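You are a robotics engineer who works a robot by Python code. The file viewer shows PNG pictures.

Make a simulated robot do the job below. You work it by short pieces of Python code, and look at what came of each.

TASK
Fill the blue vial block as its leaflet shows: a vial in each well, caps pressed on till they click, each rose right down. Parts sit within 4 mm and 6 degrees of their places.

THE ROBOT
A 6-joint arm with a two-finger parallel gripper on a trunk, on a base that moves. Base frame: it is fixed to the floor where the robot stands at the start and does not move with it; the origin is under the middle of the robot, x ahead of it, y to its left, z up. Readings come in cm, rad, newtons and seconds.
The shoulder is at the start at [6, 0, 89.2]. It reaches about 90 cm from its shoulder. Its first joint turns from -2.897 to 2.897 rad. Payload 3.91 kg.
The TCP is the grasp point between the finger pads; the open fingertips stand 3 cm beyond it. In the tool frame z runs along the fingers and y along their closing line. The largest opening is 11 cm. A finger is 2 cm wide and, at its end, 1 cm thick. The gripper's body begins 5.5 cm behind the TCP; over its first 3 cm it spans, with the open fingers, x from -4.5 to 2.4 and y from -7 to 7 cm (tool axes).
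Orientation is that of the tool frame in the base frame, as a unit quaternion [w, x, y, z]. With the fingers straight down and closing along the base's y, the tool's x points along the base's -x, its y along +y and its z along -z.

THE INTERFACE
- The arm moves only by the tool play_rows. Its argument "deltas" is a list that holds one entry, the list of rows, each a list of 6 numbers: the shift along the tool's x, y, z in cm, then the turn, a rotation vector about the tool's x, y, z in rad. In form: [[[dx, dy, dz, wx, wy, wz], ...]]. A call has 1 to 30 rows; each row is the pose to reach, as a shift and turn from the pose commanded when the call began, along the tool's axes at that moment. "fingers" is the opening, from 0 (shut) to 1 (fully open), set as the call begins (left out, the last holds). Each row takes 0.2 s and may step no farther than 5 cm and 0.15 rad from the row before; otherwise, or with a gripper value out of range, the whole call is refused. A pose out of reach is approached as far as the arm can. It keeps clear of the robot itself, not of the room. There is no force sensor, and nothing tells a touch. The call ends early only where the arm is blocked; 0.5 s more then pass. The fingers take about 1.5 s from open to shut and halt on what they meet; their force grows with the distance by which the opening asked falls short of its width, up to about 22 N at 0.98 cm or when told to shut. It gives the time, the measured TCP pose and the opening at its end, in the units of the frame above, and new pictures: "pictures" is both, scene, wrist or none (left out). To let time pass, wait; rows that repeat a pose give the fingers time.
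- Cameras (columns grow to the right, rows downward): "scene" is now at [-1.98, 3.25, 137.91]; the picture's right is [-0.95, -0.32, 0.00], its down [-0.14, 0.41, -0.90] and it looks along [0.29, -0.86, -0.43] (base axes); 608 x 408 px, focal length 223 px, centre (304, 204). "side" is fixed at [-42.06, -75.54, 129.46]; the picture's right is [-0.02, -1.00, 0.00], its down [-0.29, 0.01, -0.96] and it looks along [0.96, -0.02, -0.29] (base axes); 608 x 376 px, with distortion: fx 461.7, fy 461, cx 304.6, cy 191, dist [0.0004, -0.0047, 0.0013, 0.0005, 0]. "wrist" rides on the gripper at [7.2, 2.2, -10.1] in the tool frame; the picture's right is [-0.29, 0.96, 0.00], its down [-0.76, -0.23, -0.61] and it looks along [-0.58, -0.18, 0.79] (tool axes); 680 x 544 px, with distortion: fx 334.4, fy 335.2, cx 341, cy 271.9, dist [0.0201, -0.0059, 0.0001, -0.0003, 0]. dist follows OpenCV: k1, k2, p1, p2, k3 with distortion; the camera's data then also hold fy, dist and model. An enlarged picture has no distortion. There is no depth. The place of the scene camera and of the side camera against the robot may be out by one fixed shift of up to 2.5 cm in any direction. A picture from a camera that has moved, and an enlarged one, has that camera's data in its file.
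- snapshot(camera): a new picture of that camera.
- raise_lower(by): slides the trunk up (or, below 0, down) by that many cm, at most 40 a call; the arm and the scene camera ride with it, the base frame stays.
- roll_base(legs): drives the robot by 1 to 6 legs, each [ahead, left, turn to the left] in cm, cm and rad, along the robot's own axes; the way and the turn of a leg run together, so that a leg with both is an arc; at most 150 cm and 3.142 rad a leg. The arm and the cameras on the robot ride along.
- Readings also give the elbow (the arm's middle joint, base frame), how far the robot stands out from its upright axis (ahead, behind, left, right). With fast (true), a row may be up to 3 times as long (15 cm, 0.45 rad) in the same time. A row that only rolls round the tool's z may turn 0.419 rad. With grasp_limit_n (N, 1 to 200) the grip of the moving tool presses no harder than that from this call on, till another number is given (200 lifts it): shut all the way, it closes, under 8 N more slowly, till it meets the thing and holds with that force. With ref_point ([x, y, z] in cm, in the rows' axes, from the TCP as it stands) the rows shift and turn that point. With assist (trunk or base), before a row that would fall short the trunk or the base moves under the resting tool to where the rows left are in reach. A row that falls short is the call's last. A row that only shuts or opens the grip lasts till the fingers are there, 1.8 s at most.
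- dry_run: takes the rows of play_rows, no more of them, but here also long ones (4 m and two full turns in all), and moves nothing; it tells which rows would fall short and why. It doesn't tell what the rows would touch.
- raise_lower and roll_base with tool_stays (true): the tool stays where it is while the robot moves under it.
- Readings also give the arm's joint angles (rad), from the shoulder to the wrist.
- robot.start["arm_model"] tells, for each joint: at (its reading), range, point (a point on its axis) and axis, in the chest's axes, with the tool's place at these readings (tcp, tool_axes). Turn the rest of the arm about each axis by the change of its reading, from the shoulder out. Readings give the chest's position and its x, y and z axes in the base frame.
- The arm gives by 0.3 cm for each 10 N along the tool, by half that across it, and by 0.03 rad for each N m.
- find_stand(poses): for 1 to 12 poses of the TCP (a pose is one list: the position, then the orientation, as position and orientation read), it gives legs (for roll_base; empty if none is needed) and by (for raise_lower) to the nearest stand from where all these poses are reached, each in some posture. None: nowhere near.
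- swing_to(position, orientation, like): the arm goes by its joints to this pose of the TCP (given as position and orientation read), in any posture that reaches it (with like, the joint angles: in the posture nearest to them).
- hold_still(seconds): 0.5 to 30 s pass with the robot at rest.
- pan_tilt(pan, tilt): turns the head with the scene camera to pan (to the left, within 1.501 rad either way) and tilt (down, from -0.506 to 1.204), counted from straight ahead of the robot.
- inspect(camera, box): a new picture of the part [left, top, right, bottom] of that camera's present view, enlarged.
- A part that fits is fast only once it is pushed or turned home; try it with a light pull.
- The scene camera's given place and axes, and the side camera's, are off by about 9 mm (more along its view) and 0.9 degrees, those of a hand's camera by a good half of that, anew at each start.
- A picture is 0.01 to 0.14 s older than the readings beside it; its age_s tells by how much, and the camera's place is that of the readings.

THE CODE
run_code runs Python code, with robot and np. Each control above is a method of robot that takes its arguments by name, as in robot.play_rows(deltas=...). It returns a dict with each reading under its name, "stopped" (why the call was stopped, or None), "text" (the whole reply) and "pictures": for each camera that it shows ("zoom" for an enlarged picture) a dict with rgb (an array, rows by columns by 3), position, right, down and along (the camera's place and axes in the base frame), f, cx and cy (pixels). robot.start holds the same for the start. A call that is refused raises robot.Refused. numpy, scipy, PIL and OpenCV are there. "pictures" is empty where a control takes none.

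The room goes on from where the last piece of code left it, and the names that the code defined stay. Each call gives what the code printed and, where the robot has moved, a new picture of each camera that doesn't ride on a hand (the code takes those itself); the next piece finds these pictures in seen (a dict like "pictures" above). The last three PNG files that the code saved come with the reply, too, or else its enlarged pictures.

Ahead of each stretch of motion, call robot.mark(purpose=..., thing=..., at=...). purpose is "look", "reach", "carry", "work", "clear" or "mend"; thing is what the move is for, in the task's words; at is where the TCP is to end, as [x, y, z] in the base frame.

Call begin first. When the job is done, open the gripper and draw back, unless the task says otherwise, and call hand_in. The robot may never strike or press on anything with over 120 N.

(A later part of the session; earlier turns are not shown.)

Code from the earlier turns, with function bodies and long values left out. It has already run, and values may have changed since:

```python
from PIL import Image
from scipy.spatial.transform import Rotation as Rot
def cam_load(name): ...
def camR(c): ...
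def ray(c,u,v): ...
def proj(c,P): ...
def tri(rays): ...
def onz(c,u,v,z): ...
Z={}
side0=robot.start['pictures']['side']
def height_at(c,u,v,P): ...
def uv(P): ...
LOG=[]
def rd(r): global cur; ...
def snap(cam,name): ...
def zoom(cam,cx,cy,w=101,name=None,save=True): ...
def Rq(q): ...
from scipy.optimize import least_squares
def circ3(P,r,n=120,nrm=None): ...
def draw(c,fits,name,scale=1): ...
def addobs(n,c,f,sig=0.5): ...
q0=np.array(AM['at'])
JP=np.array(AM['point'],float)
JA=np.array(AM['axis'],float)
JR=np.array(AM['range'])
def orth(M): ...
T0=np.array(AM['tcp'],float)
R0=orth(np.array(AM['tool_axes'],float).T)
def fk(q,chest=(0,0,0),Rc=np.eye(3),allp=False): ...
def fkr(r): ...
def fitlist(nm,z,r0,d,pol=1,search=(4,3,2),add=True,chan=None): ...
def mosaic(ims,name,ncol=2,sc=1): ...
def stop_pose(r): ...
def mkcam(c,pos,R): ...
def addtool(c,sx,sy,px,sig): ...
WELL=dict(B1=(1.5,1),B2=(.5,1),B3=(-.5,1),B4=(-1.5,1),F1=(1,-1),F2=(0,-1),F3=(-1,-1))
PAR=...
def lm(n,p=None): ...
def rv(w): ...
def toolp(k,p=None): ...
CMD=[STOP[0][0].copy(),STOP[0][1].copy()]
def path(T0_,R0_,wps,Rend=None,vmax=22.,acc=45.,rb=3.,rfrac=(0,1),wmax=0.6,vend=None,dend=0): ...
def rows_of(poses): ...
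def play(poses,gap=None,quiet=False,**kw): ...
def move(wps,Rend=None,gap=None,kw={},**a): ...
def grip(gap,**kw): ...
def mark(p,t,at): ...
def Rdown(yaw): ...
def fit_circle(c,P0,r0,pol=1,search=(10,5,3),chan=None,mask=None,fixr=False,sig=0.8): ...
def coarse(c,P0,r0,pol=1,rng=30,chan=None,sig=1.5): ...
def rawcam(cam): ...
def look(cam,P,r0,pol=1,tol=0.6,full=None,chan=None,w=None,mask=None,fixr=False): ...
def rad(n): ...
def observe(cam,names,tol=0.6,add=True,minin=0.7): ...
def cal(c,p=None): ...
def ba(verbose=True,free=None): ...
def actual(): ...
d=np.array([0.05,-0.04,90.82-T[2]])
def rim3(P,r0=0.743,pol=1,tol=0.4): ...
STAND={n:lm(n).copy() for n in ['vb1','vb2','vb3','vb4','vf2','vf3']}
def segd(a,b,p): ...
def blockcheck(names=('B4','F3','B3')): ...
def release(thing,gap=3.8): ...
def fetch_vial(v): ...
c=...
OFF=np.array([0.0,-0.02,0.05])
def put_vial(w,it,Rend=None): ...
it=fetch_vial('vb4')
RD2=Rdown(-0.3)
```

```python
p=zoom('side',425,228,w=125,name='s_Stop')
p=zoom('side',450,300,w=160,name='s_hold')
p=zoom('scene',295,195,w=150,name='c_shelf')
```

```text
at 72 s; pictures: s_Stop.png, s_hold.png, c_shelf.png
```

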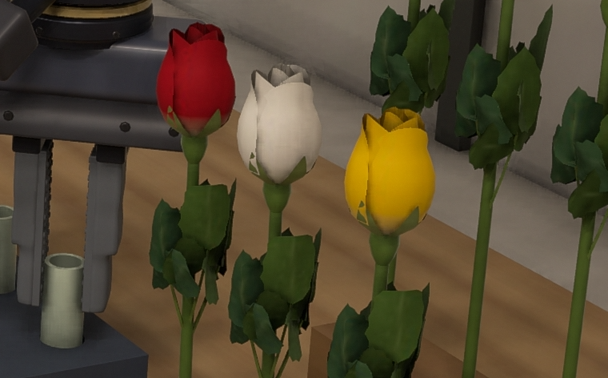

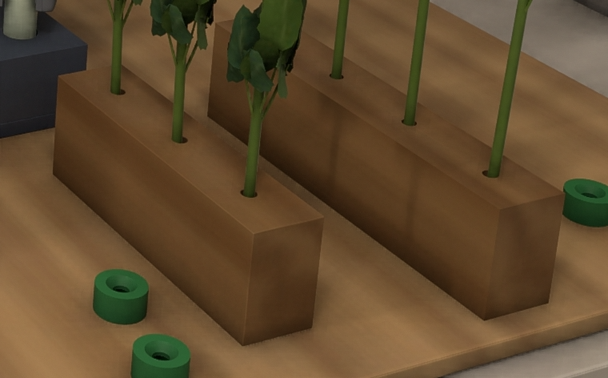

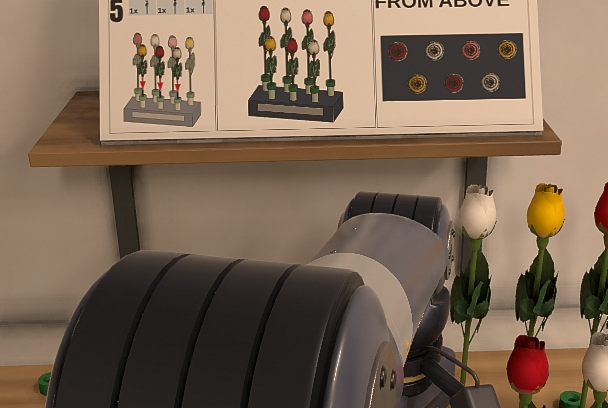

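```python
th=PAR['block'][3]; U=np.array([np.cos(th),np.sin(th),0]); V=np.array([np.sin(th),-np.cos(th),0]); Zz=np.array([0,0,1.])
def xyz(u,v,z): return u*U+v*V+z*Zz
def T2(a,qa,b,qb):
    P,e=tri([ray(cal(Z[a]),*qa),ray(cal(Z[b]),*qb)]); return P,e[0]
M={}
for n,(a,qa,b,qb) in dict(
 nLw=('c_Ltop',(137,243),'s_Ltop',(104,160)),nLy=('c_Ltop',(235,240),'s_Ltop',(206,199)),nLr=('c_Ltop',(335,237),'s_Ltop',(323,244)),nLp=('c_Ltop',(427,229),'s_Ltop',(475,291)),
 hLw=('c_Ltop',(141,187),'s_Ltop',(111,75)),hLp=('c_Ltop',(435,175),'s_Ltop',(492,187)),
 nSr=('c_Smid',(210,110),'s_Stop',(193,163)),nSw=('c_Smid',(320,107),'s_Stop',(276,210)),nSy=('c_Smid',(426,97),'s_Stop',(382,263)),
 hSy=('c_Smid',(433,42),'s_Stop',(390,178)),
 oSr=('c_Smid',(199,277),'s_hold',(118,91)),oSw=('c_Smid',(302,273),'s_hold',(179,140)),oSy=('c_Smid',(404,270),'s_hold',(249,193)),
 oLp=('c_Smid',(381,132),'s_hold',(492,173)),
 SFRt=('c_Smid',(471,293),'s_hold',(254,234)),SFRb=('c_Smid',(456,376),'s_hold',(246,345)),SFLt=('c_Smid',(155,306),'s_hold',(58,76)),SFLb=('c_Smid',(148,388),'s_hold',(53,174)),SBRt=('c_Smid',(443,242),'s_hold',(323,217)),
 LFLb=('c_Smid',(73,240),'s_hold',(208,116)),LFLt=('c_Smid',(75,165),'s_hold',(215,23)),
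 shFRt=('c_Ltop',(266,81),'s_long',(459,35)),shFRb=('c_Ltop',(264,99),'s_long',(458,59))).items():
    P,e=T2(a,qa,b,qb); M[n]=P; print(n,P,uv(P),round(e,2))
c=cal(Z['s_hold'])
for n,q in dict(LFRt=(499,209),LBRt=(562,192),oLr=(409,123),oLy=(336,76)).items():
    P=onz(c,*q,M['SFRt'][2]); M[n]=P; print(n,P,uv(P))
P=onz(cal(Z['c_shelf']),28,152,M['shFRt'][2]); print('shFL',uv(P)); P=onz(cal(Z['c_shelf']),78,91,M['shFRt'][2]); print('shBL',uv(P))
for n in ['cA','cB','cC','cD','cE','cF','cG']+list(WELL): print(n,lm(n),uv(lm(n)))
c=cal(Z['s_caps']); P=lm('cA'); o,d=ray(c,85,148); dd=d[:2]/np.linalg.norm(d[:2]); print('cap bottom',height_at(c,85,148.5,P-np.r_[dd,0]*1.272))
print('shoulder',uv(np.array(cur['chest position'])+[6,0,0]))
```

```text
nLw [  48.1  -107.84  105.29] [  6.88 117.88 105.29] 0.01
nLy [  42.95 -109.79  105.3 ] [  1.37 117.88 105.3 ] 0.02
nLr [  37.66 -111.79  105.31] [ -4.28 117.88 105.31] 0.03
nLp [  32.76 -114.58  105.26] [ -9.85 118.76 105.26] 0.01
hLw [  48.06 -107.82  108.6 ] [  6.86 117.85 108.6 ] 0.1
hLp [  32.81 -114.66  108.59] [ -9.83 118.85 108.59] 0.04
nSr [ 42.1  -97.47  98.27] [  4.94 106.06  98.27] 0.02
nSw [ 36.9  -99.45  98.29] [ -0.63 106.07  98.29] 0.03
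nSy [  31.85 -101.96   98.28] [ -6.24 106.64  98.28] 0.03
hSy [  31.97 -102.01  101.5 ] [ -6.15 106.72 101.5 ] 0.02
oSr [ 41.88 -97.86  87.23] [  4.59 106.34  87.23] 0.02
oSw [ 36.64 -99.81  87.21] [ -1.01 106.32  87.21] 0.02
oSy [  31.42 -101.8    87.2 ] [ -6.58 106.34  87.2 ] 0.03
oLp [  32.96 -114.03   87.32] [ -9.48 118.32  87.32] 0.02
SFRt [  28.02 -101.08   87.13] [ -9.51 104.46  87.13] 0.01
SFRb [  27.91 -101.13   81.29] [ -9.63 104.47  81.29] 0.06
SFLt [ 43.76 -95.02  87.19] [  7.35 104.36  87.19] 0.0
SFLb [ 43.79 -95.08  81.26] [  7.35 104.42  81.26] 0.02
SBRt [  29.39 -104.7    87.18] [ -9.51 108.33  87.18] 0.04
LFLb [  50.31 -105.38   81.29] [  9.82 116.36  81.29] 0.02
LFLt [  50.39 -105.32   87.17] [  9.91 116.33  87.17] 0.03
Traceback (most recent call last):
  File "code32", line 17, in <module>
    P,e=T2(a,qa,b,qb); M[n]=P; print(n,P,uv(P),round(e,2))
        ~~^^^^^^^^^^^
  File "code32", line 5, in T2
    P,e=tri([ray(cal(Z[a]),*qa),ray(cal(Z[b]),*qb)]); return P,e[0]
                                    ~~~^^^^^^
  File "code19", line 9, in cal
    if c['cam']=='wrist':
       ~^^^^^^^
KeyError: 'cam'
at 72 s; pictures: none, as the robot has not moved
```

```python
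for nm in ['s_long','s_short']: Z[nm]['cam']='side'; Z[nm]['k']=-1
for n,(a,qa,b,qb) in dict(shFRt=('c_Ltop',(266,81),'s_long',(459,35)),shFRb=('c_Ltop',(264,99),'s_long',(458,59))).items():
    P,e=T2(a,qa,b,qb); M[n]=P; print(n,P,uv(P),round(e,2))
c=cal(Z['s_hold'])
for n,q in dict(LFRt=(499,209),LBRt=(562,192),oLr=(409,123),oLy=(336,76)).items():
    P=onz(c,*q,87.2); M[n]=P; print(n,P,uv(P))
P=onz(cal(Z['c_shelf']),28,152,M['shFRt'][2]); print('shFL',uv(P)); P=onz(cal(Z['c_shelf']),78,91,M['shFRt'][2]); print('shBL',uv(P))
for n in ['cA','cB','cC','cD','cE','cF','cG']+list(WELL): print(n,lm(n),uv(lm(n)))
c=cal(Z['s_caps']); P=lm('cA'); o,d=ray(c,85,148); dd=d[:2]/np.linalg.norm(d[:2]); print('cap bottom',height_at(c,85,148.5,P-np.r_[dd,0]*1.272))
print('shoulder',uv(np.array(cur['chest position'])+[6,0,0]))
cs0=dict(side0,cam='side',k=-1); 
for n,q in dict(tFL=(222,193),tF=(375,374),tBL=(369,177)).items():
    P=onz(cal(cs0),*q,80.2); print(n,P,uv(P))
cc=cal(rawcam('scene'))
for n,q in dict(tFR=(433,335),tFL=(2,356),tBR=(372,222)).items():
    P=onz(cc,*q,80.2); print(n,P,uv(P))
```

```text
shFRt [  43.1  -123.93  110.34] [ -3.48 131.16 110.34] 0.37
shFRb [  43.13 -124.27  108.64] [ -3.57 131.5  108.64] 0.03
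LFRt [  29.89 -113.09   87.2 ] [-12.01 116.36  87.2 ]
LBRt [  31.38 -116.74   87.2 ] [-11.9 120.3  87.2]
oLr [  38.27 -112.03   87.2 ] [ -3.8  118.32  87.2 ]
oLy [  43.58 -110.07   87.2 ] [  1.87 118.37  87.2 ]
shFL [ 45.98 130.46 110.34]
shBL [ 45.76 150.41 110.34]
cA [ 36.73 -87.87  82.61] [ 3.31 95.18 82.61]
cB [ 31.03 -95.97  82.61] [ -4.89 100.75  82.61]
cC [ 25.73 -96.61  82.61] [-10.07  99.47  82.61]
cD [  39.31 -122.53   82.61] [ -6.54 128.52  82.61]
cE [ 97.3  -85.77  82.61] [ 60.7  114.63  82.61]
cF [ 88.64 -85.06  82.61] [ 52.86 110.9   82.61]
cG [  93.74 -109.08   82.61] [ 49.14 135.17  82.61]
B1 [ 69.37 -87.51  86.19] [ 33.96 106.38  86.19]
B2 [ 63.39 -89.77  86.19] [ 27.57 106.38  86.19]
B3 [ 57.41 -92.02  86.19] [ 21.18 106.38  86.19]
B4 [ 51.43 -94.28  86.19] [ 14.79 106.38  86.19]
F1 [ 64.33 -83.22  86.19] [ 30.77 100.59  86.19]
F2 [ 58.36 -85.48  86.19] [ 24.38 100.59  86.19]
F3 [ 52.38 -87.74  86.19] [ 17.99 100.59  86.19]
cap bottom [ 35.47 -87.74  81.25]
shoulder [28.01 57.57 89.23]
tFL [120.94 -49.38  80.2 ] [95.69 88.94 80.2 ]
tF [ 20.82 -89.5   80.2 ] [-12.16  91.08  80.2 ]
tBL [ 143.17 -106.97   80.2 ] [ 96.12 150.67  80.2 ]
tFR [ 17.1  -88.54  80.2 ] [-15.29  88.88  80.2 ]
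tFL [120.85 -49.39  80.2 ] [95.59 88.91 80.2 ]
tBR [  35.77 -146.35   80.2 ] [-18.27 149.55  80.2 ]
at 72 s; pictures: none, as the robot has not moved
```

```python
BEN=np.array([U,V,Zz])
def boxpts(x,y,z,step=1.0):
    g=[np.linspace(a,b,max(2,int(np.ceil((b-a)/step))+1)) for a,b in (x,y,z)]
    P=np.array(np.meshgrid(*g,indexing='ij')).reshape(3,-1).T
    m=np.zeros(len(P),bool)
    for i,(a,b) in enumerate((x,y,z)): m|=(P[:,i]==a)|(P[:,i]==b)
    return np.c_[P[m],np.zeros(m.sum())]
BODY=np.vstack([boxpts((-4.5,2.4),(-5.9,5.9),(-10.5,-5.5),1.2),[[0,0,z,3.9] for z in(-11,-13,-15,-17)]])
CAMS=np.array([[8.3,2.5,-10.8,2.4],[6,1.8,-11.8,1.3],[4.5,1.3,-12.5,1.3],[7,2,-13.8,0.8]])
def fingpts(gap):
    o=[]
    for s in(1,-1):
        for (t,z) in((1.1,(0.2,3)),(1.5,(-5.5,0.2))):
            p=boxpts((-1,1),(gap/2,gap/2+t),z,0.7); p[:,1]*=s; o.append(p)
    return np.vstack(o)
BOX=dict(board=((-16,64),(91,141),(70,81.22)),bench=((-16,96),(88.8,151),(70,80.2)),Sh=((-9.55,7.4),(104.4,108.35),(81,87.2)),Lh=((-12,9.9),(116.33,120.3),(81,87.2)),
 shelf=((-3.6,46),(130.5,151),(108.6,110.4)),leaflet=((-2,41),(133,151),(110,135)),block=((11.9,36.9),(97.7,109.3),(81,86.2)),rack=((39.5,60),(98,109.3),(81,83.3)),wall=((-200,200),(151,160),(0,250)))
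ROSE={'Lw':(7.45,118.35,6.88,117.88,105.3),'Ly':(1.85,118.35,1.37,117.88,105.3),'Lr':(-3.8,118.35,-4.28,117.88,105.3),'Lp':(-9.45,118.35,-9.85,118.76,105.3),
 'Sr':(4.6,106.34,4.94,106.06,98.28),'Sw':(-1,106.34,-.63,106.07,98.28),'Sy':(-6.6,106.34,-6.24,106.64,98.28)}
def capsules(skip=()):
    C={}
    for n,(a,b,u,v,z) in ROSE.items():
        if n in skip: continue
        C[n+'stem']=(u,v,82,z,0.6); C[n+'bloom']=(u,v,z+2.6,z+4.2,1.8)
        C[n+'leaf']=(u,v,z-7,z-3.8,2.3) if n[0]=='L' else (u,v,z-5.5,z-3,2.3)
    for w in WELL:
        if w not in skip: p=uv(lm(w)); C[w]=(p[0],p[1],86,89.5,1.3)
    return C
def clear(P,skip=()):
    Q=P[:,:3]@BEN.T; r=P[:,3]; out={}
    for n,b in BOX.items():
        if n in skip: continue
        b=np.array(b); d=np.maximum(b[:,0]-Q,Q-b[:,1]); out[n]=float((np.linalg.norm(np.maximum(d,0),axis=1)+np.minimum(d.max(1),0)-r).min())
    for n,(u,v,z0,z1,rr) in capsules(skip).items():
        if n in skip: continue
        out[n]=float((np.sqrt((Q[:,0]-u)**2+(Q[:,1]-v)**2+(Q[:,2]-np.clip(Q[:,2],z0,z1))**2)-rr-r).min())
    return out
def ik(T,R,qi,chest,Rc=np.eye(3)):
    q=np.array(qi,float); idx=[0,1,3,4,5,6]
    for it in range(60):
        Rr=np.eye(3); t=np.zeros(3); ax=[];pt=[]
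        for i in range(7):
            if i==2: continue
            a=JA[i]/np.linalg.norm(JA[i]); ax.append(Rr@a); pt.append(Rr@JP[i]+t)
            Ri=rv(a*(q[i]-q0[i])); t=Rr@(JP[i]-Ri@JP[i])+t; Rr=Rr@Ri
        P=Rr@T0+t; e=np.r_[Rc.T@(T-chest)-P,20*Rot.from_matrix(Rc.T@R@(Rr@R0).T).as_rotvec()]
        if np.linalg.norm(e)<0.01: return q,True
        ax=np.array(ax); J=np.vstack([np.cross(ax,P-np.array(pt)).T,20*ax.T])
        dq=J.T@np.linalg.solve(J@J.T+0.3*np.eye(6),e); dq*=min(1,0.4/abs(dq).max())
        q[idx]=np.clip(q[idx]+dq,JR[idx,0],JR[idx,1])
    return q,False
def armpts(q,chest,Rc=np.eye(3)):
    _,_,p=fk(q,chest,Rc,True); o=[]
    for a,b,r0_,r1_ in((p[1],p[3],6.5,6),(p[3],p[4],6,5),(p[4],p[5],5,4.6)):
        for t in np.linspace(0,1,10): o.append(np.r_[a+(b-a)*t,r0_+(r1_-r0_)*t])
    o.append(np.r_[p[5],5.6]); return np.array(o)
def tf(P,T,R): return np.c_[P[:,:3]@R.T+T,P[:,3]]
def check(poses,gap,skip=(),chest=None,Rc=np.eye(3),qi=None,fskip=(),verbose=True):
    chest=np.array(cur['chest position']) if chest is None else chest; q=np.array(cur['joint angles']) if qi is None else qi
    best={}; qs=[]; okall=True; F=fingpts(gap)
    for i,(T,R) in enumerate(poses):
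        q,ok=ik(T,R,q,chest,Rc); okall&=ok; qs.append(q.copy())
        for part,P,sk in(('fing',tf(F,T,R),tuple(skip)+tuple(fskip)),('body',tf(BODY,T,R),skip),('cam',tf(CAMS,T,R),skip),('arm',armpts(q,chest,Rc),skip)):
            d=clear(P,sk); n=min(d,key=d.get)
            if part not in best or d[n]<best[part][0]: best[part]=(round(d[n],1),n,i)
    qs=np.array(qs)
    if verbose: print('ok' if okall else 'NOT REACHED',best,'q',qs[-1],'maxstep',abs(np.diff(qs,axis=0)).max().round(2) if len(qs)>1 else '')
    return okall,best,qs
YF=th-np.pi/2   # camera toward the robot, closing along the bench
def Rtilt(yaw,tilt): return Rdown(yaw)@rv([0,-tilt,0])
print(Rtilt(YF,0.5)[:,2]@BEN.T,Rtilt(YF,0.5)[:,0]@BEN.T)
def capgrasp(P,yaw,tilt,lift=0.2):
    R=Rtilt(yaw,tilt); ax=1.0*min(1,abs(tilt)/0.7)*0.8*np.sign(tilt)   # where the cap's axis crosses the finger's end
    zlow=81.22+lift+(1-abs(ax))*abs(np.sin(tilt))
    return np.r_[P[:2],zlow]-R@[ax,0,3],R
for n,yaw,t in [('cF',YF,0),('cE',YF,0),('cE',YF,0.2),('cG',YF+.2,.6),('cG',YF+.2,.7),('cA',YF,0),('cB',YF,.35),('cB',YF,.45),('cC',YF,.3),('cC',YF,.35)]:
    print(n,round(yaw-YF,2),t,end=' '); check([capgrasp(lm(n),yaw,t)],4.0,fskip=('board','bench'))
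```

```text
[-0.    0.48 -0.88] [ 0.   -0.88 -0.48]
cF 0.0 0 ok {'fing': (0.6, 'rack', 0), 'body': (6.6, 'rack', 0), 'cam': (9.5, 'rack', 0), 'arm': (15.5, 'shelf', 0)} q [0.77 0.89 0.   0.87 0.   1.38 0.44] maxstep 
cE 0.0 0 ok {'fing': (4.3, 'rack', 0), 'body': (7.2, 'rack', 0), 'cam': (9.9, 'rack', 0), 'arm': (15.9, 'rack', 0)} q [0.69 1.16 0.   0.38 0.   1.61 0.52] maxstep 
cE 0.0 0.2 ok {'fing': (4.1, 'rack', 0), 'body': (6.4, 'rack', 0), 'cam': (8.3, 'rack', 0), 'arm': (15.8, 'rack', 0)} q [ 0.65  1.    0.    0.69 -0.11  1.29  0.58] maxstep 
cG 0.2 0.6 ok {'fing': (13.9, 'wall', 0), 'body': (6.4, 'board', 0), 'cam': (5.1, 'board', 0), 'arm': (5.0, 'shelf', 0)} q [ 0.93  1.29  0.    0.23 -0.05  1.03  0.09] maxstep 
cG 0.2 0.7 ok {'fing': (13.9, 'wall', 0), 'body': (5.8, 'board', 0), 'cam': (3.7, 'board', 0), 'arm': (7.2, 'shelf', 0)} q [ 0.93  1.19  0.    0.45 -0.07  0.8   0.11] maxstep 
cA 0.0 0 ok {'fing': (5.3, 'block', 0), 'body': (4.1, 'Srleaf', 0), 'cam': (11.9, 'Srleaf', 0), 'arm': (3.9, 'Srbloom', 0)} q [ 1.79  0.54  0.    1.48 -0.    1.13 -0.58] maxstep 
cB 0.0 0.35 ok {'fing': (2.3, 'Sh', 0), 'body': (1.7, 'Swleaf', 0), 'cam': (8.5, 'board', 0), 'arm': (6.3, 'Sybloom', 0)} q [ 1.96  0.63  0.    1.36  0.3   0.91 -0.9 ] maxstep 
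cB 0.0 0.45 ok {'fing': (2.3, 'Sh', 0), 'body': (2.4, 'Swleaf', 0), 'cam': (7.6, 'board', 0), 'arm': (8.3, 'Swbloom', 0)} q [ 1.99  0.61  0.    1.43  0.43  0.82 -1.03] maxstep 
cC 0.0 0.3 ok {'fing': (3.6, 'Sh', 0), 'body': (3.0, 'Syleaf', 0), 'cam': (9.3, 'board', 0), 'arm': (7.0, 'Sybloom', 0)} q [ 2.03  0.71  0.    1.22  0.26  1.02 -0.94] maxstep 
cC 0.0 0.35 ok {'fing': (3.6, 'Sh', 0), 'body': (3.4, 'Syleaf', 0), 'cam': (8.9, 'board', 0), 'arm': (8.0, 'Sybloom', 0)} q [ 2.05  0.7   0.    1.25  0.31  0.98 -0.99] maxstep
at 72 s; pictures: none, as the robot has not moved
```

```python
c=cal(Z['w2_vials'])
for q in [(371,456),(47,74),(632,317)]: print('rack',uv(onz(c,*q,83.25)))
RF=Rdown(YF)
G=np.r_[lm('cF')[:2],84.47]-OFF
ps=path(CMD[0],CMD[1],[np.r_[CMD[0][:2],96.0],np.r_[G[:2]*0.55+CMD[0][:2]*0.45,96.0],np.r_[G[:2],91.5],G],RF,rb=[2.5,8,3.5],vend=7,dend=3,rfrac=(0.12,0.8))
ok,best,qs=check(ps,4.0,skip=('B4',),fskip=('board','bench')); print(len(ps))
assert ok and min(v[0] for v in best.values())>0.4
release('vial',gap=4.0)
mark('reach','cap',G+OFF)
play(ps)
T,R=actual(); f,c=look('wrist',lm('cF'),1.272,pol=0,tol=0.3); print(f['P']-lm('cF'),f['r'],f['inl'],'in tool',R.T@(f['P']-T))
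Image.fromarray(draw(c,[f],None)).save('o.png')
q=proj(cal(rawcam('side')),lm('cF'))[0]; p=zoom('side',q[0],q[1],w=70,name='s_z')
```

```text
rack [ 60.38 108.86  83.25]
rack [ 39.37 108.85  83.25]
rack [60.46 97.95 83.25]
ok {'fing': (0.6, 'rack', 17), 'body': (3.6, 'Srleaf', 0), 'cam': (4.1, 'Srbloom', 0), 'arm': (6.5, 'Srbloom', 0)} q [0.77 0.89 0.   0.87 0.   1.38 0.44] maxstep 0.19
18
k 31 t 78.4 rows 18 cmd [ 88.64 -85.04  84.42] read-cmd [0.04 0.03 0.03] fk-cmd [ 0.02  0.03 -0.01] rot [-1.   2.9  1.3] gap 3.95 
[-0.02  0.02  0.  ] 1.2653767219701182 0.9333333333333333 in tool [-0.01 -0.06  1.83]
at 78 s; pictures: scene, side, o.png, s_z.png
```

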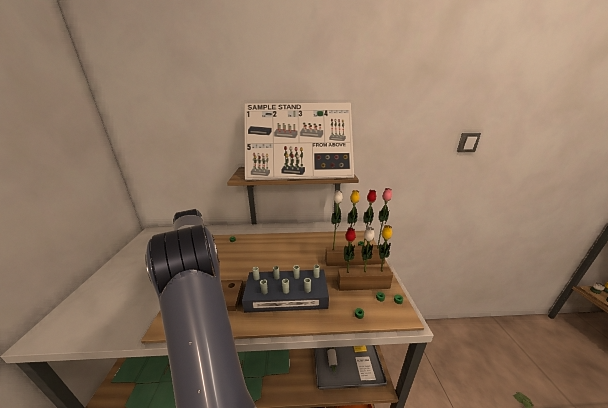

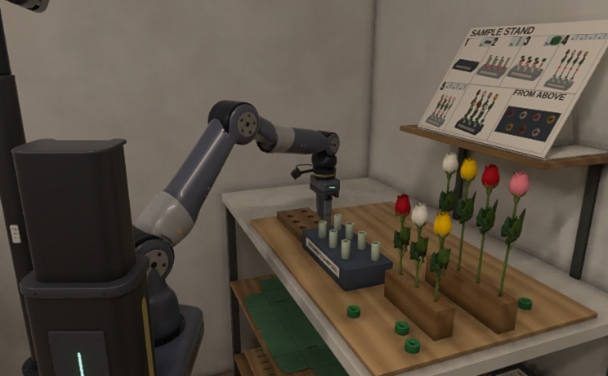

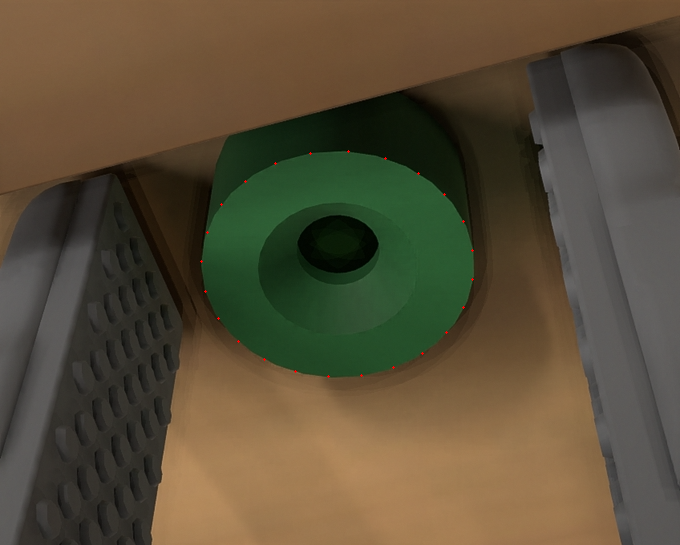

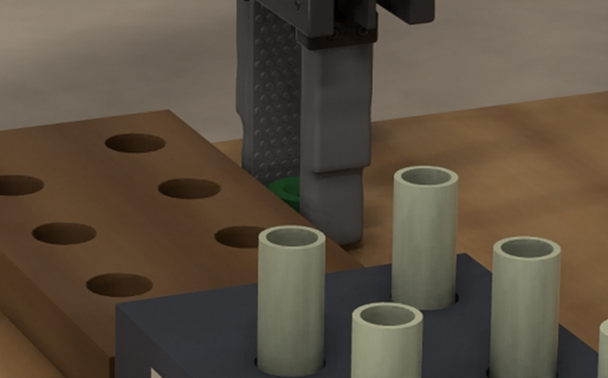

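```python
VT={}
fs_=rawcam('side'); fc_=rawcam('scene')
for w in WELL:
    P=np.r_[lm(w)[:2],90.0]
    f,c=look('side',P,0.743,tol=0.3,full=fs_); g,c2=look('scene',P,0.743,tol=0.3,full=fc_)
    X,e=tri([ray(c,*f['px']),ray(c2,*g['px'])]); VT[w]=X; print(w,X,'lean',X[:2]-lm(w)[:2],round(e[0],3),round(f['inl'],2),round(g['inl'],2))
grip(0,grasp_limit_n=200)
def cap_in_tool(it0,name=None):
    T,R=actual(); f,c=look('wrist',T+R@it0,1.272,pol=0,tol=0.3)
    if name: Image.fromarray(draw(c,[f],None)).save(name+'.png')
    P=c['position']+(f['P']-c['position'])*RC/f['r']
    return R.T@(f['P']-T),R.T@(P-T),f
RC=1.266
T,R=actual(); it,it2,f=cap_in_tool(R.T@(lm('cF')-T)); print(it,it2,f['inl'])
H=np.r_[VT['B1'][:2],90.0+1.4+1.0]-RF@it-OFF
mark('carry','cap',H+OFF-[0,0,1])
ps=path(CMD[0],CMD[1],[np.r_[CMD[0][:2],90],np.r_[CMD[0][:2]*0.5+H[:2]*0.5,H[2]+2.5],np.r_[H[:2],H[2]+2.0],H],rb=[4,6,1.8]); check(ps,2.5,fskip=('board','bench'))
play(ps)
it,it2,f=cap_in_tool(it,'o'); print(it,it2,f['inl'])
q=proj(cal(rawcam('side')),VT['B1'])[0]; p=zoom('side',q[0],q[1]-4,w=70,name='s_z')
p=snap('wrist','w')
```

```text
B1 [ 69.38 -87.47  89.99] lean [0.01 0.04] 0.001 1.0 1.0
B2 [ 63.45 -89.81  89.99] lean [ 0.06 -0.04] 0.004 1.0 1.0
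B3 [ 57.39 -92.03  89.99] lean [-0.02 -0.  ] 0.001 1.0 1.0
B4 [ 51.41 -94.24  89.99] lean [-0.02  0.04] 0.0 1.0 1.0
F1 [ 64.38 -83.24  89.99] lean [ 0.05 -0.02] 0.0 1.0 1.0
F2 [ 58.42 -85.48  89.99] lean [0.06 0.  ] 0.007 1.0 1.0
F3 [ 52.38 -87.74  90.  ] lean [-0. -0.] 0.0 1.0 1.0
k 32 t 79.2 rows 1 cmd [ 88.64 -85.04  84.42] read-cmd [0.01 0.08 0.08] fk-cmd [0.09 0.14 0.02] rot [-1.   2.8  2.3] gap 2.42 
[-0.08  0.    1.86] [-0.06  0.01  1.84] 0.7333333333333333
ok {'fing': (0.6, 'rack', 0), 'body': (7.4, 'rack', 0), 'cam': (10.3, 'rack', 0), 'arm': (15.1, 'shelf', 2)} q [1.09 0.54 0.   1.16 0.   1.44 0.12] maxstep 0.08
k 33 t 81.6 rows 10 cmd [ 69.35 -87.38  94.21] read-cmd [-0.11 -0.05  0.09] fk-cmd [-0.07 -0.01  0.08] rot [-2.5  1.9  1.7] gap 2.42 
[-0.08  0.    1.86] [-0.06  0.01  1.84] 0.6416666666666667
at 82 s; pictures: scene, side, o.png, s_z.png, w.png
```

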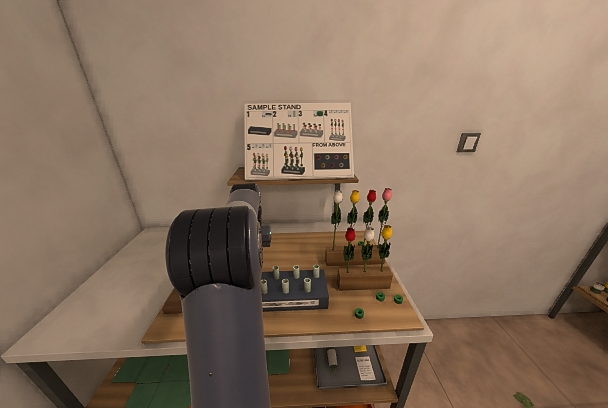

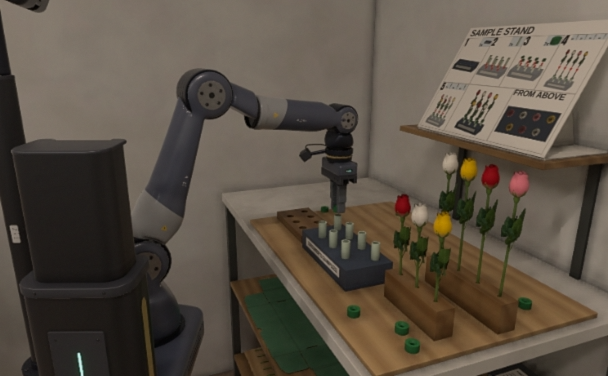

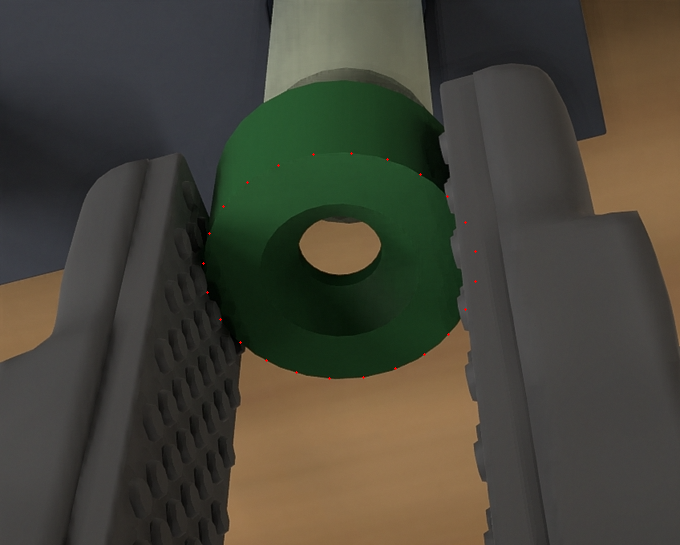

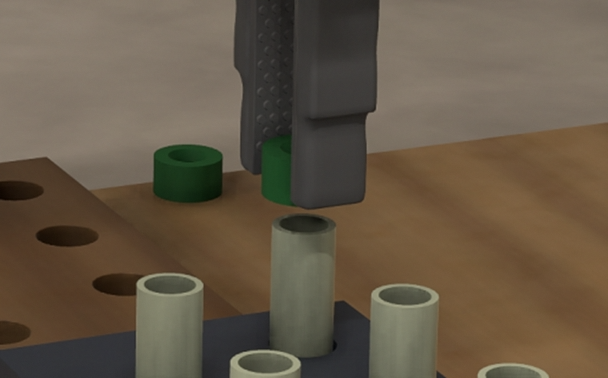

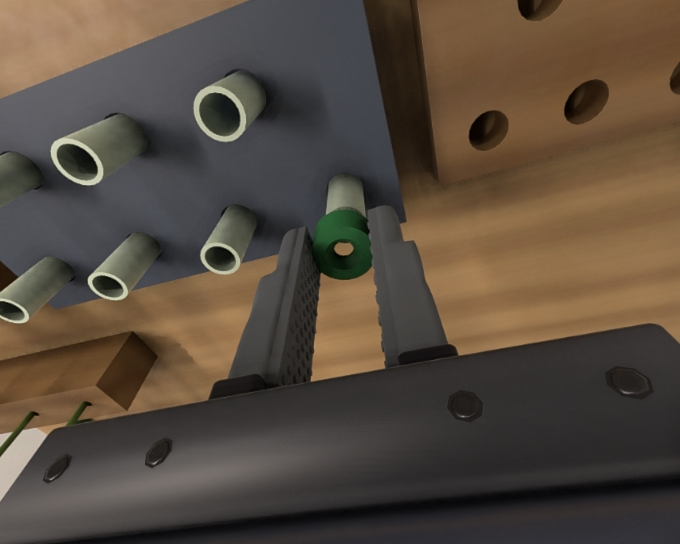

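```python
def locate(items,verbose=True,tol=0.35):
    # items: list of (P, r, pol); solves the hand's true pose from the wrist picture
    k=len(LOG)-1; PAR['k%d'%k]=np.zeros(6); full=rawcam('wrist'); obs=[]
    for P,r_,pol in items:
        f,c=look('wrist',P,r_,pol=pol,tol=tol,full=full)
        if f is not None and f['inl']>0.6 and abs(f['r']/r_-1)<0.04: obs.append((P,r_,f))
    def res(e):
        p={**PAR,'k%d'%k:e}; out=[e/np.r_[[.2]*3,[.003]*3]]
        for P,r_,f in obs:
            c=cal(f['raw'],p); out.append((proj(c,P)[0]-f['px'])/1.5)
        return np.concatenate(out)
    o=least_squares(res,np.zeros(6),x_scale='jac'); PAR['k%d'%k]=o.x
    if verbose: print('locate n',len(obs),'corr',o.x[:3],np.round(o.x[3:]*1e3,1),'res',np.round(abs(o.fun[6:]).max(),1) if obs else None)
    return actual()
T,R=locate([(VT[w],0.743,1) for w in ['F1','F2','B2','B3']])
it,it2,f=cap_in_tool(it); Pc=T+R@it2; print('cap top',Pc,'vial',VT['B1'],'err',Pc[:2]-VT['B1'][:2])
c=f['c']
g=fit_circle(c,Pc,0.74,pol=0,search=(4,3)); print('mouth',g['r'],g['P']-Pc,g['inl'])
for dz in np.arange(0.15,0.6,0.05):
    q=proj(c,circ3(Pc-[0,0,dz],0.40)); print(round(dz,2),q.min(0),q.max(0))
```

```text
locate n 4 corr [0.02 0.06 0.02] [ 1.7 -0.3 -1.2] res 0.7
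cap top [ 69.31 -87.41  92.47] vial [ 69.38 -87.47  89.99] err [-0.07  0.06]
mouth 0.7417703020833329 [ 0. -0.  0.] 0.7583333333333333
0.15 [297.27 227.22] [382.47 298.12]
0.2 [297.41 224.31] [382.35 295.11]
0.25 [297.55 221.43] [382.24 292.12]
0.3 [297.68 218.56] [382.12 289.15]
0.35 [297.82 215.71] [382.01 286.2 ]
0.4 [297.95 212.88] [381.89 283.26]
0.45 [298.09 210.06] [381.78 280.34]
0.5 [298.22 207.27] [381.67 277.43]
0.55 [298.36 204.48] [381.56 274.55]
at 82 s; pictures: 251_zoom.png, 252_zoom.png, 254_zoom.png
```

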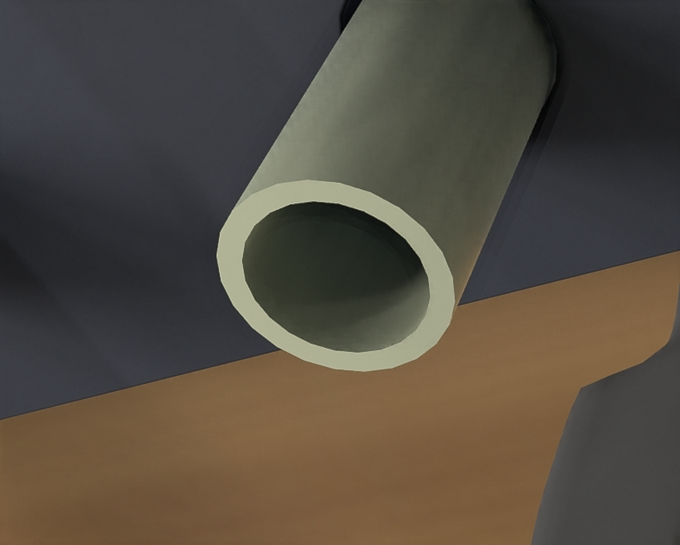

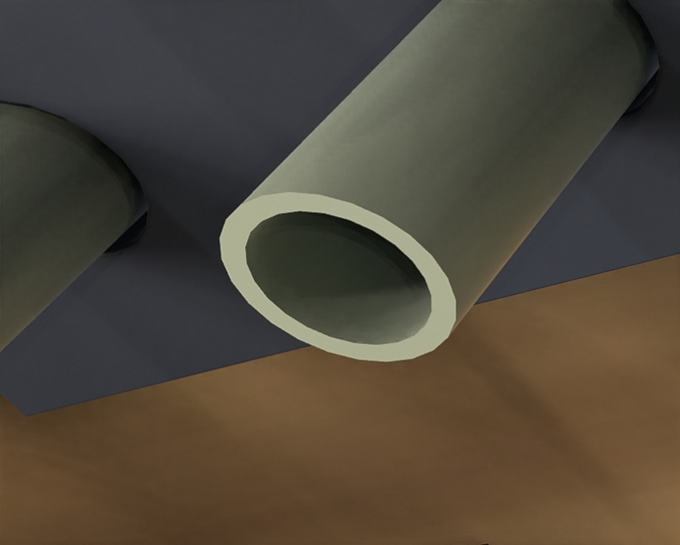

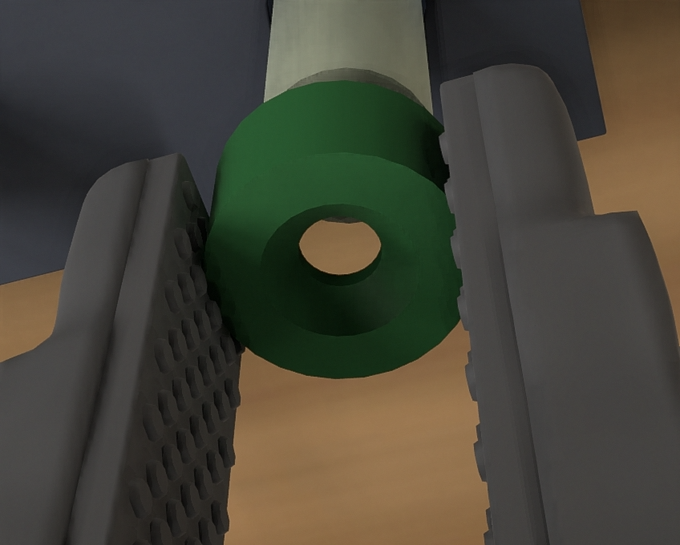

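```python
d=np.r_[VT['B1'][:2]-Pc[:2],90.55-Pc[2]]; SEAT=CMD[0]+d
mark('work','cap',SEAT)
move([CMD[0]+[d[0],d[1],-0.5],SEAT-[0,0,0.8]],vmax=3,rb=0.3)
T,R=locate([(VT[w],0.743,1) for w in ['F1','F2','B2','B3']])
itn,it2n,f=cap_in_tool(it,'o'); print(itn,it2n,'cap top',T+R@it2n,'tcp',T,'cmd',CMD[0])
q=proj(cal(rawcam('side')),VT['B1'])[0]; p=zoom('side',q[0],q[1],w=60,name='s_z')
```

```text
k 34 t 83.0 rows 5 cmd [ 69.42 -87.44  91.49] read-cmd [-0.06 -0.12  0.76] fk-cmd [-0.09 -0.05  0.72] rot [-7.6 -1.   1.2] gap 2.42 
locate n 4 corr [ 0.02  0.01 -0.01] [ 4.  -1.  -2.5] res 2.0
[-0.22 -0.03  1.86] [-0.15 -0.01  1.76] cap top [ 69.41 -87.67  90.46] tcp [ 69.36 -87.52  92.22] cmd [ 69.42 -87.44  91.49]
at 84 s; pictures: scene, side, o.png, s_z.png
```

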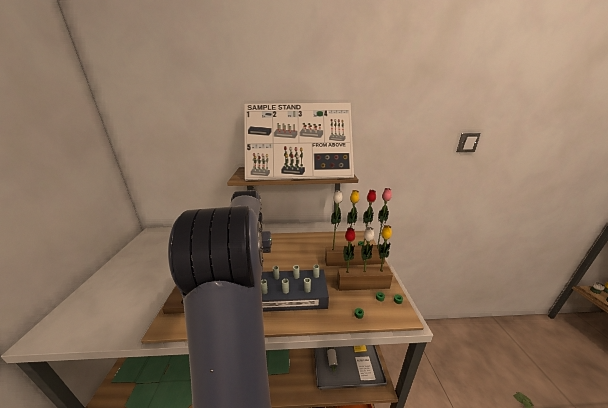

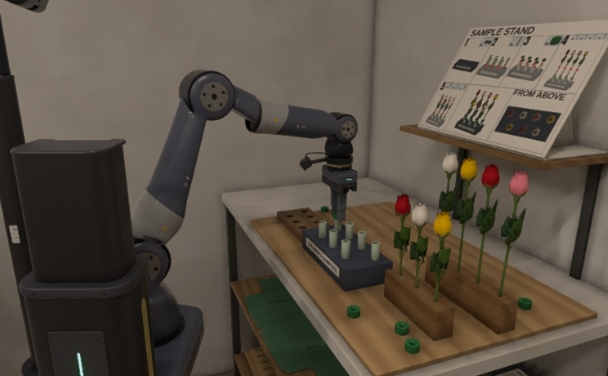

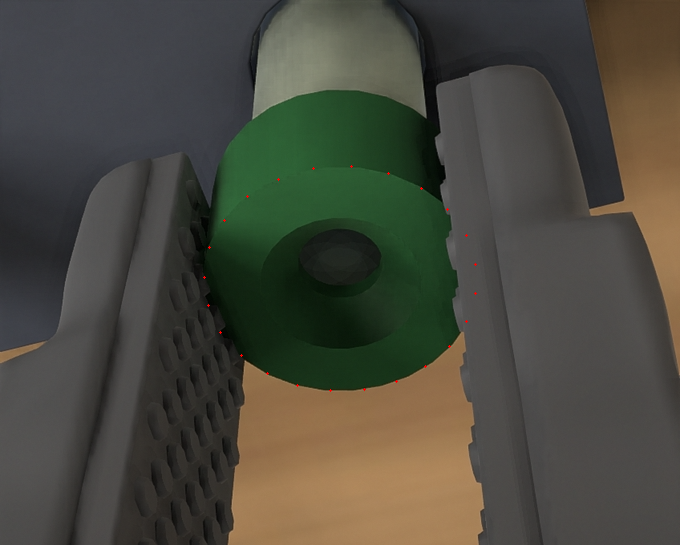

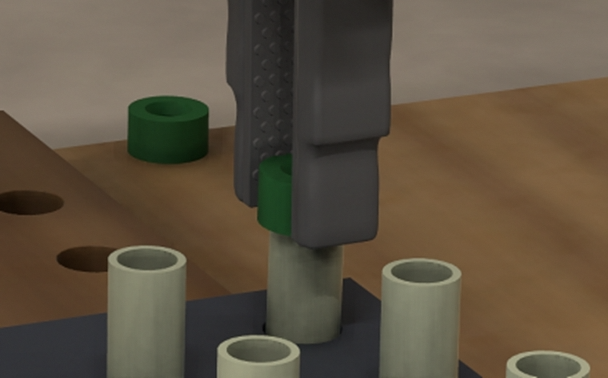

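```python
mark('work','cap',SEAT+[0,0,1.2])
move([SEAT+[0,0,1.2]],vmax=5)
T,R=actual(); itn,it2n,f=cap_in_tool(it,'o'); print(itn,it2n,'cap top',T+R@it2n)
q=proj(cal(rawcam('side')),VT['B1'])[0]; p=zoom('side',q[0],q[1],w=60,name='s_z')
```

```text
k 35 t 84.6 rows 3 cmd [ 69.42 -87.44  93.49] read-cmd [-0.13  0.1   0.11] fk-cmd [-0.18  0.03  0.04] rot [-5.2  1.4  1.2] gap 2.33 
[-0.22 -0.03  1.86] [-0.15 -0.01  1.75] cap top [ 69.3  -87.52  91.81]
at 85 s; pictures: scene, side, o.png, s_z.png
```

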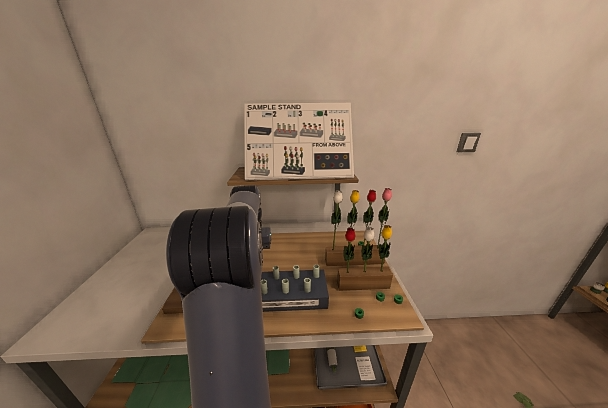

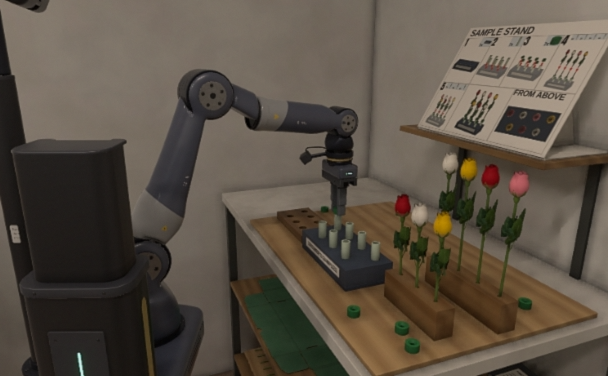

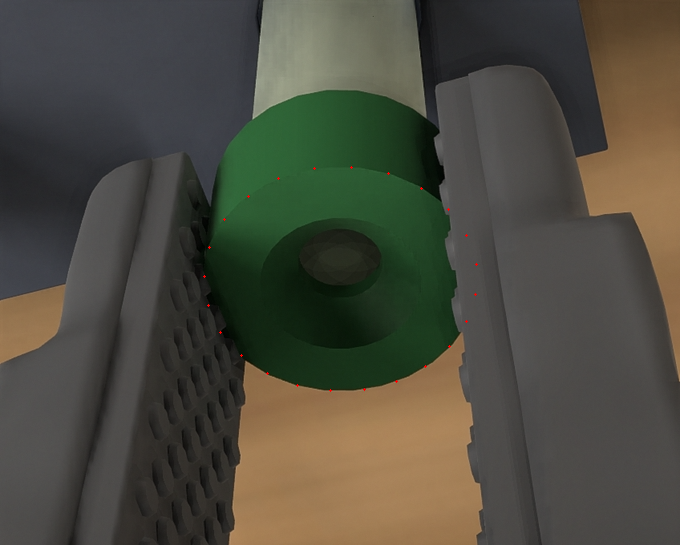

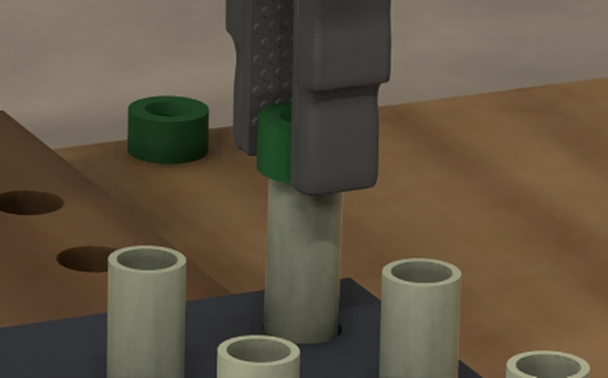

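```python
move([SEAT-[0,0,0.2]],vmax=4)
CAPPED=['B1']; ZC=90.53
def refs(w):
    o=[]
    for n in sorted(WELL,key=lambda n:np.linalg.norm(lm(n)-lm(w)))[1:]:
        o.append((CT[n],0.742,0) if n in CAPPED else (VT[n],0.743,1))
    return o[:5]
CT={}
def measure_cap(w):
    P=np.r_[VT[w][:2],ZC]
    f,c=look('side',P,1.27,pol=0,tol=0.3); g,c2=look('scene',P,1.27,pol=0,tol=0.3)
    X,e=tri([ray(c,*f['px']),ray(c2,*g['px'])]); print('cap',w,X,'lean',X[:2]-lm(w)[:2],round(e[0],3),round(f['inl'],2),round(g['inl'],2))
    if min(f['inl'],g['inl'])>0.6: CT[w]=X
    else: CT.setdefault(w,P)
def grab_cap(n):
    T,R=actual(); f,c=look('wrist',lm(n),1.272,pol=0,tol=0.4); it=R.T@(f['P']-T); print('before grip',f['P']-lm(n),round(f['r'],3),round(f['inl'],2),'in tool',it)
    assert f['inl']>0.6 and np.linalg.norm(f['P']-lm(n))<0.35
    grip(0)
    it,it2,f=cap_in_tool(it*[1,0,1]); print('held',it,it2,round(f['inl'],2)); assert 2.25<cur['finger_gap']<2.6
    return (it+it2)/2
def hover_pose(w,it,R,dz=1.0): return np.r_[VT[w][:2],90.0+1.4+dz]-R@it-OFF
def press_cap(w,it,over=0.8):
    global SEAT
    T,R=locate(refs(w)); a,b,f=cap_in_tool(it); it=(a+b)/2; Pc=T+R@it; err=Pc[:2]-VT[w][:2]; print('cap top',Pc,'err',err,round(f['inl'],2))
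    assert np.linalg.norm(err)<0.4 and f['inl']>0.45
    d=np.r_[-err,ZC-Pc[2]]; SEAT=CMD[0]+d
    mark('work','cap',SEAT)
    move([CMD[0]+[d[0],d[1],-0.5],SEAT-[0,0,over]],vmax=3,rb=0.3)
    T,R=locate(refs(w)); a,b,f=cap_in_tool(it); Pc=T+R@b; print('pressed: in tool',b,'cap top',Pc)
    q=proj(cal(rawcam('side')),VT[w])[0]; i1=zoom('side',q[0],q[1],w=60)['rgb']; i0=f['c']['rgb']
    if Pc[2]>90.72: mosaic([i0,i1],'o'); raise RuntimeError('not seated')
    move([SEAT+[0,0,1.1]],vmax=5)
    i2=zoom('side',q[0],q[1],w=60)['rgb']; a,b,f=cap_in_tool(it); mosaic([i1,i2,i0,f['c']['rgb']],'o')
def setdown(w):
    move([SEAT-[0,0,0.2]],vmax=4); CAPPED.append(w)
G,R_=capgrasp(lm('cE'),YF,0,0.25); G=G-OFF
ps=path(CMD[0],CMD[1],[np.r_[CMD[0][:2],96.0],np.r_[G[:2]*0.5+CMD[0][:2]*0.5,95.0],np.r_[G[:2],90.5],G],R_,rb=[2.5,8,3.5],vend=7,dend=2.5)
ok,best,qs=check(ps,4.0,skip=('B1',),fskip=('board','bench')); assert ok and min(v[0] for v in best.values())>0.4
release('cap',gap=4.0); mark('reach','cap',G+OFF); play(ps)
measure_cap('B1')
it=grab_cap('cE')
H=hover_pose('F1',it,RF); mark('carry','cap',H-[0,0,1])
ps=path(CMD[0],CMD[1],[np.r_[CMD[0][:2],90],np.r_[CMD[0][:2]*0.5+H[:2]*0.5,H[2]+2.5],np.r_[H[:2],H[2]+2.0],H],rb=[4,6,1.8]); check(ps,2.5,fskip=('board','bench'))
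play(ps)
press_cap('F1',it)
```

```text
k 36 t 85.5 rows 3 cmd [ 69.42 -87.44  92.09] read-cmd [-0.11 -0.04  0.15] fk-cmd [-0.09  0.07  0.09] rot [-6.1  0.9  2.3] gap 2.33 
ok {'fing': (2.1, 'B2', 0), 'body': (7.2, 'rack', 12), 'cam': (9.9, 'rack', 12), 'arm': (14.3, 'shelf', 6)} q [0.69 1.16 0.   0.38 0.   1.61 0.52] maxstep 0.19
k 38 t 89.7 rows 13 cmd [ 97.3  -85.75  84.42] read-cmd [-0.08  0.07 -0.08] fk-cmd [-0.04  0.02  0.08] rot [2.6 3.8 0.1] gap 4.04 
cap B1 [ 69.38 -87.46  90.55] lean [0.01 0.05] 0.012 0.93 0.91
before grip [0.03 0.03 0.  ] 1.273 0.88 in tool [-0.07  0.07  1.81]
k 39 t 90.4 rows 1 cmd [ 97.3  -85.75  84.42] read-cmd [-0.04  0.06 -0.07] fk-cmd [-0.04  0.05  0.04] rot [-4.5  1.7  2.7] gap 2.48 
held [-0.15 -0.01  1.81] [-0.09  0.01  1.72] 0.72
ok {'fing': (0.7, 'F1', 12), 'body': (8.0, 'rack', 0), 'cam': (10.7, 'rack', 0), 'arm': (15.2, 'shelf', 3)} q [ 1.15  0.38  0.    1.39 -0.    1.37  0.06] maxstep 0.18
k 40 t 93.3 rows 13 cmd [ 64.34 -83.11  94.12] read-cmd [-0.08 -0.04  0.1 ] fk-cmd [-0.08  0.13  0.2 ] rot [1.7 2.4 1.7] gap 2.48 
locate n 4 corr [ 0.    0.01 -0.01] [0.6 0.5 0.4] res 0.5
cap top [ 64.3  -83.16  92.49] err [-0.08  0.08] 0.7
k 41 t 94.6 rows 5 cmd [ 64.42 -83.19  91.36] read-cmd [-0.09  0.04  0.84] fk-cmd [-0.12 -0.01  0.94] rot [-6.9 -0.5  0.9] gap 2.51 
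locate n 4 corr [0.04 0.03 0.01] [1.4 0.2 0.7] res 0.7
pressed: in tool [-0.12  0.    1.73] cap top [ 64.4  -83.27  90.53]
k 42 t 96.2 rows 3 cmd [ 64.42 -83.19  93.26] read-cmd [-0.01  0.11  0.01] fk-cmd [-0.01 -0.04 -0.03] rot [ 3.5  4.8 -0.1] gap 2.5
at 96 s; pictures: scene, side, o.png
```

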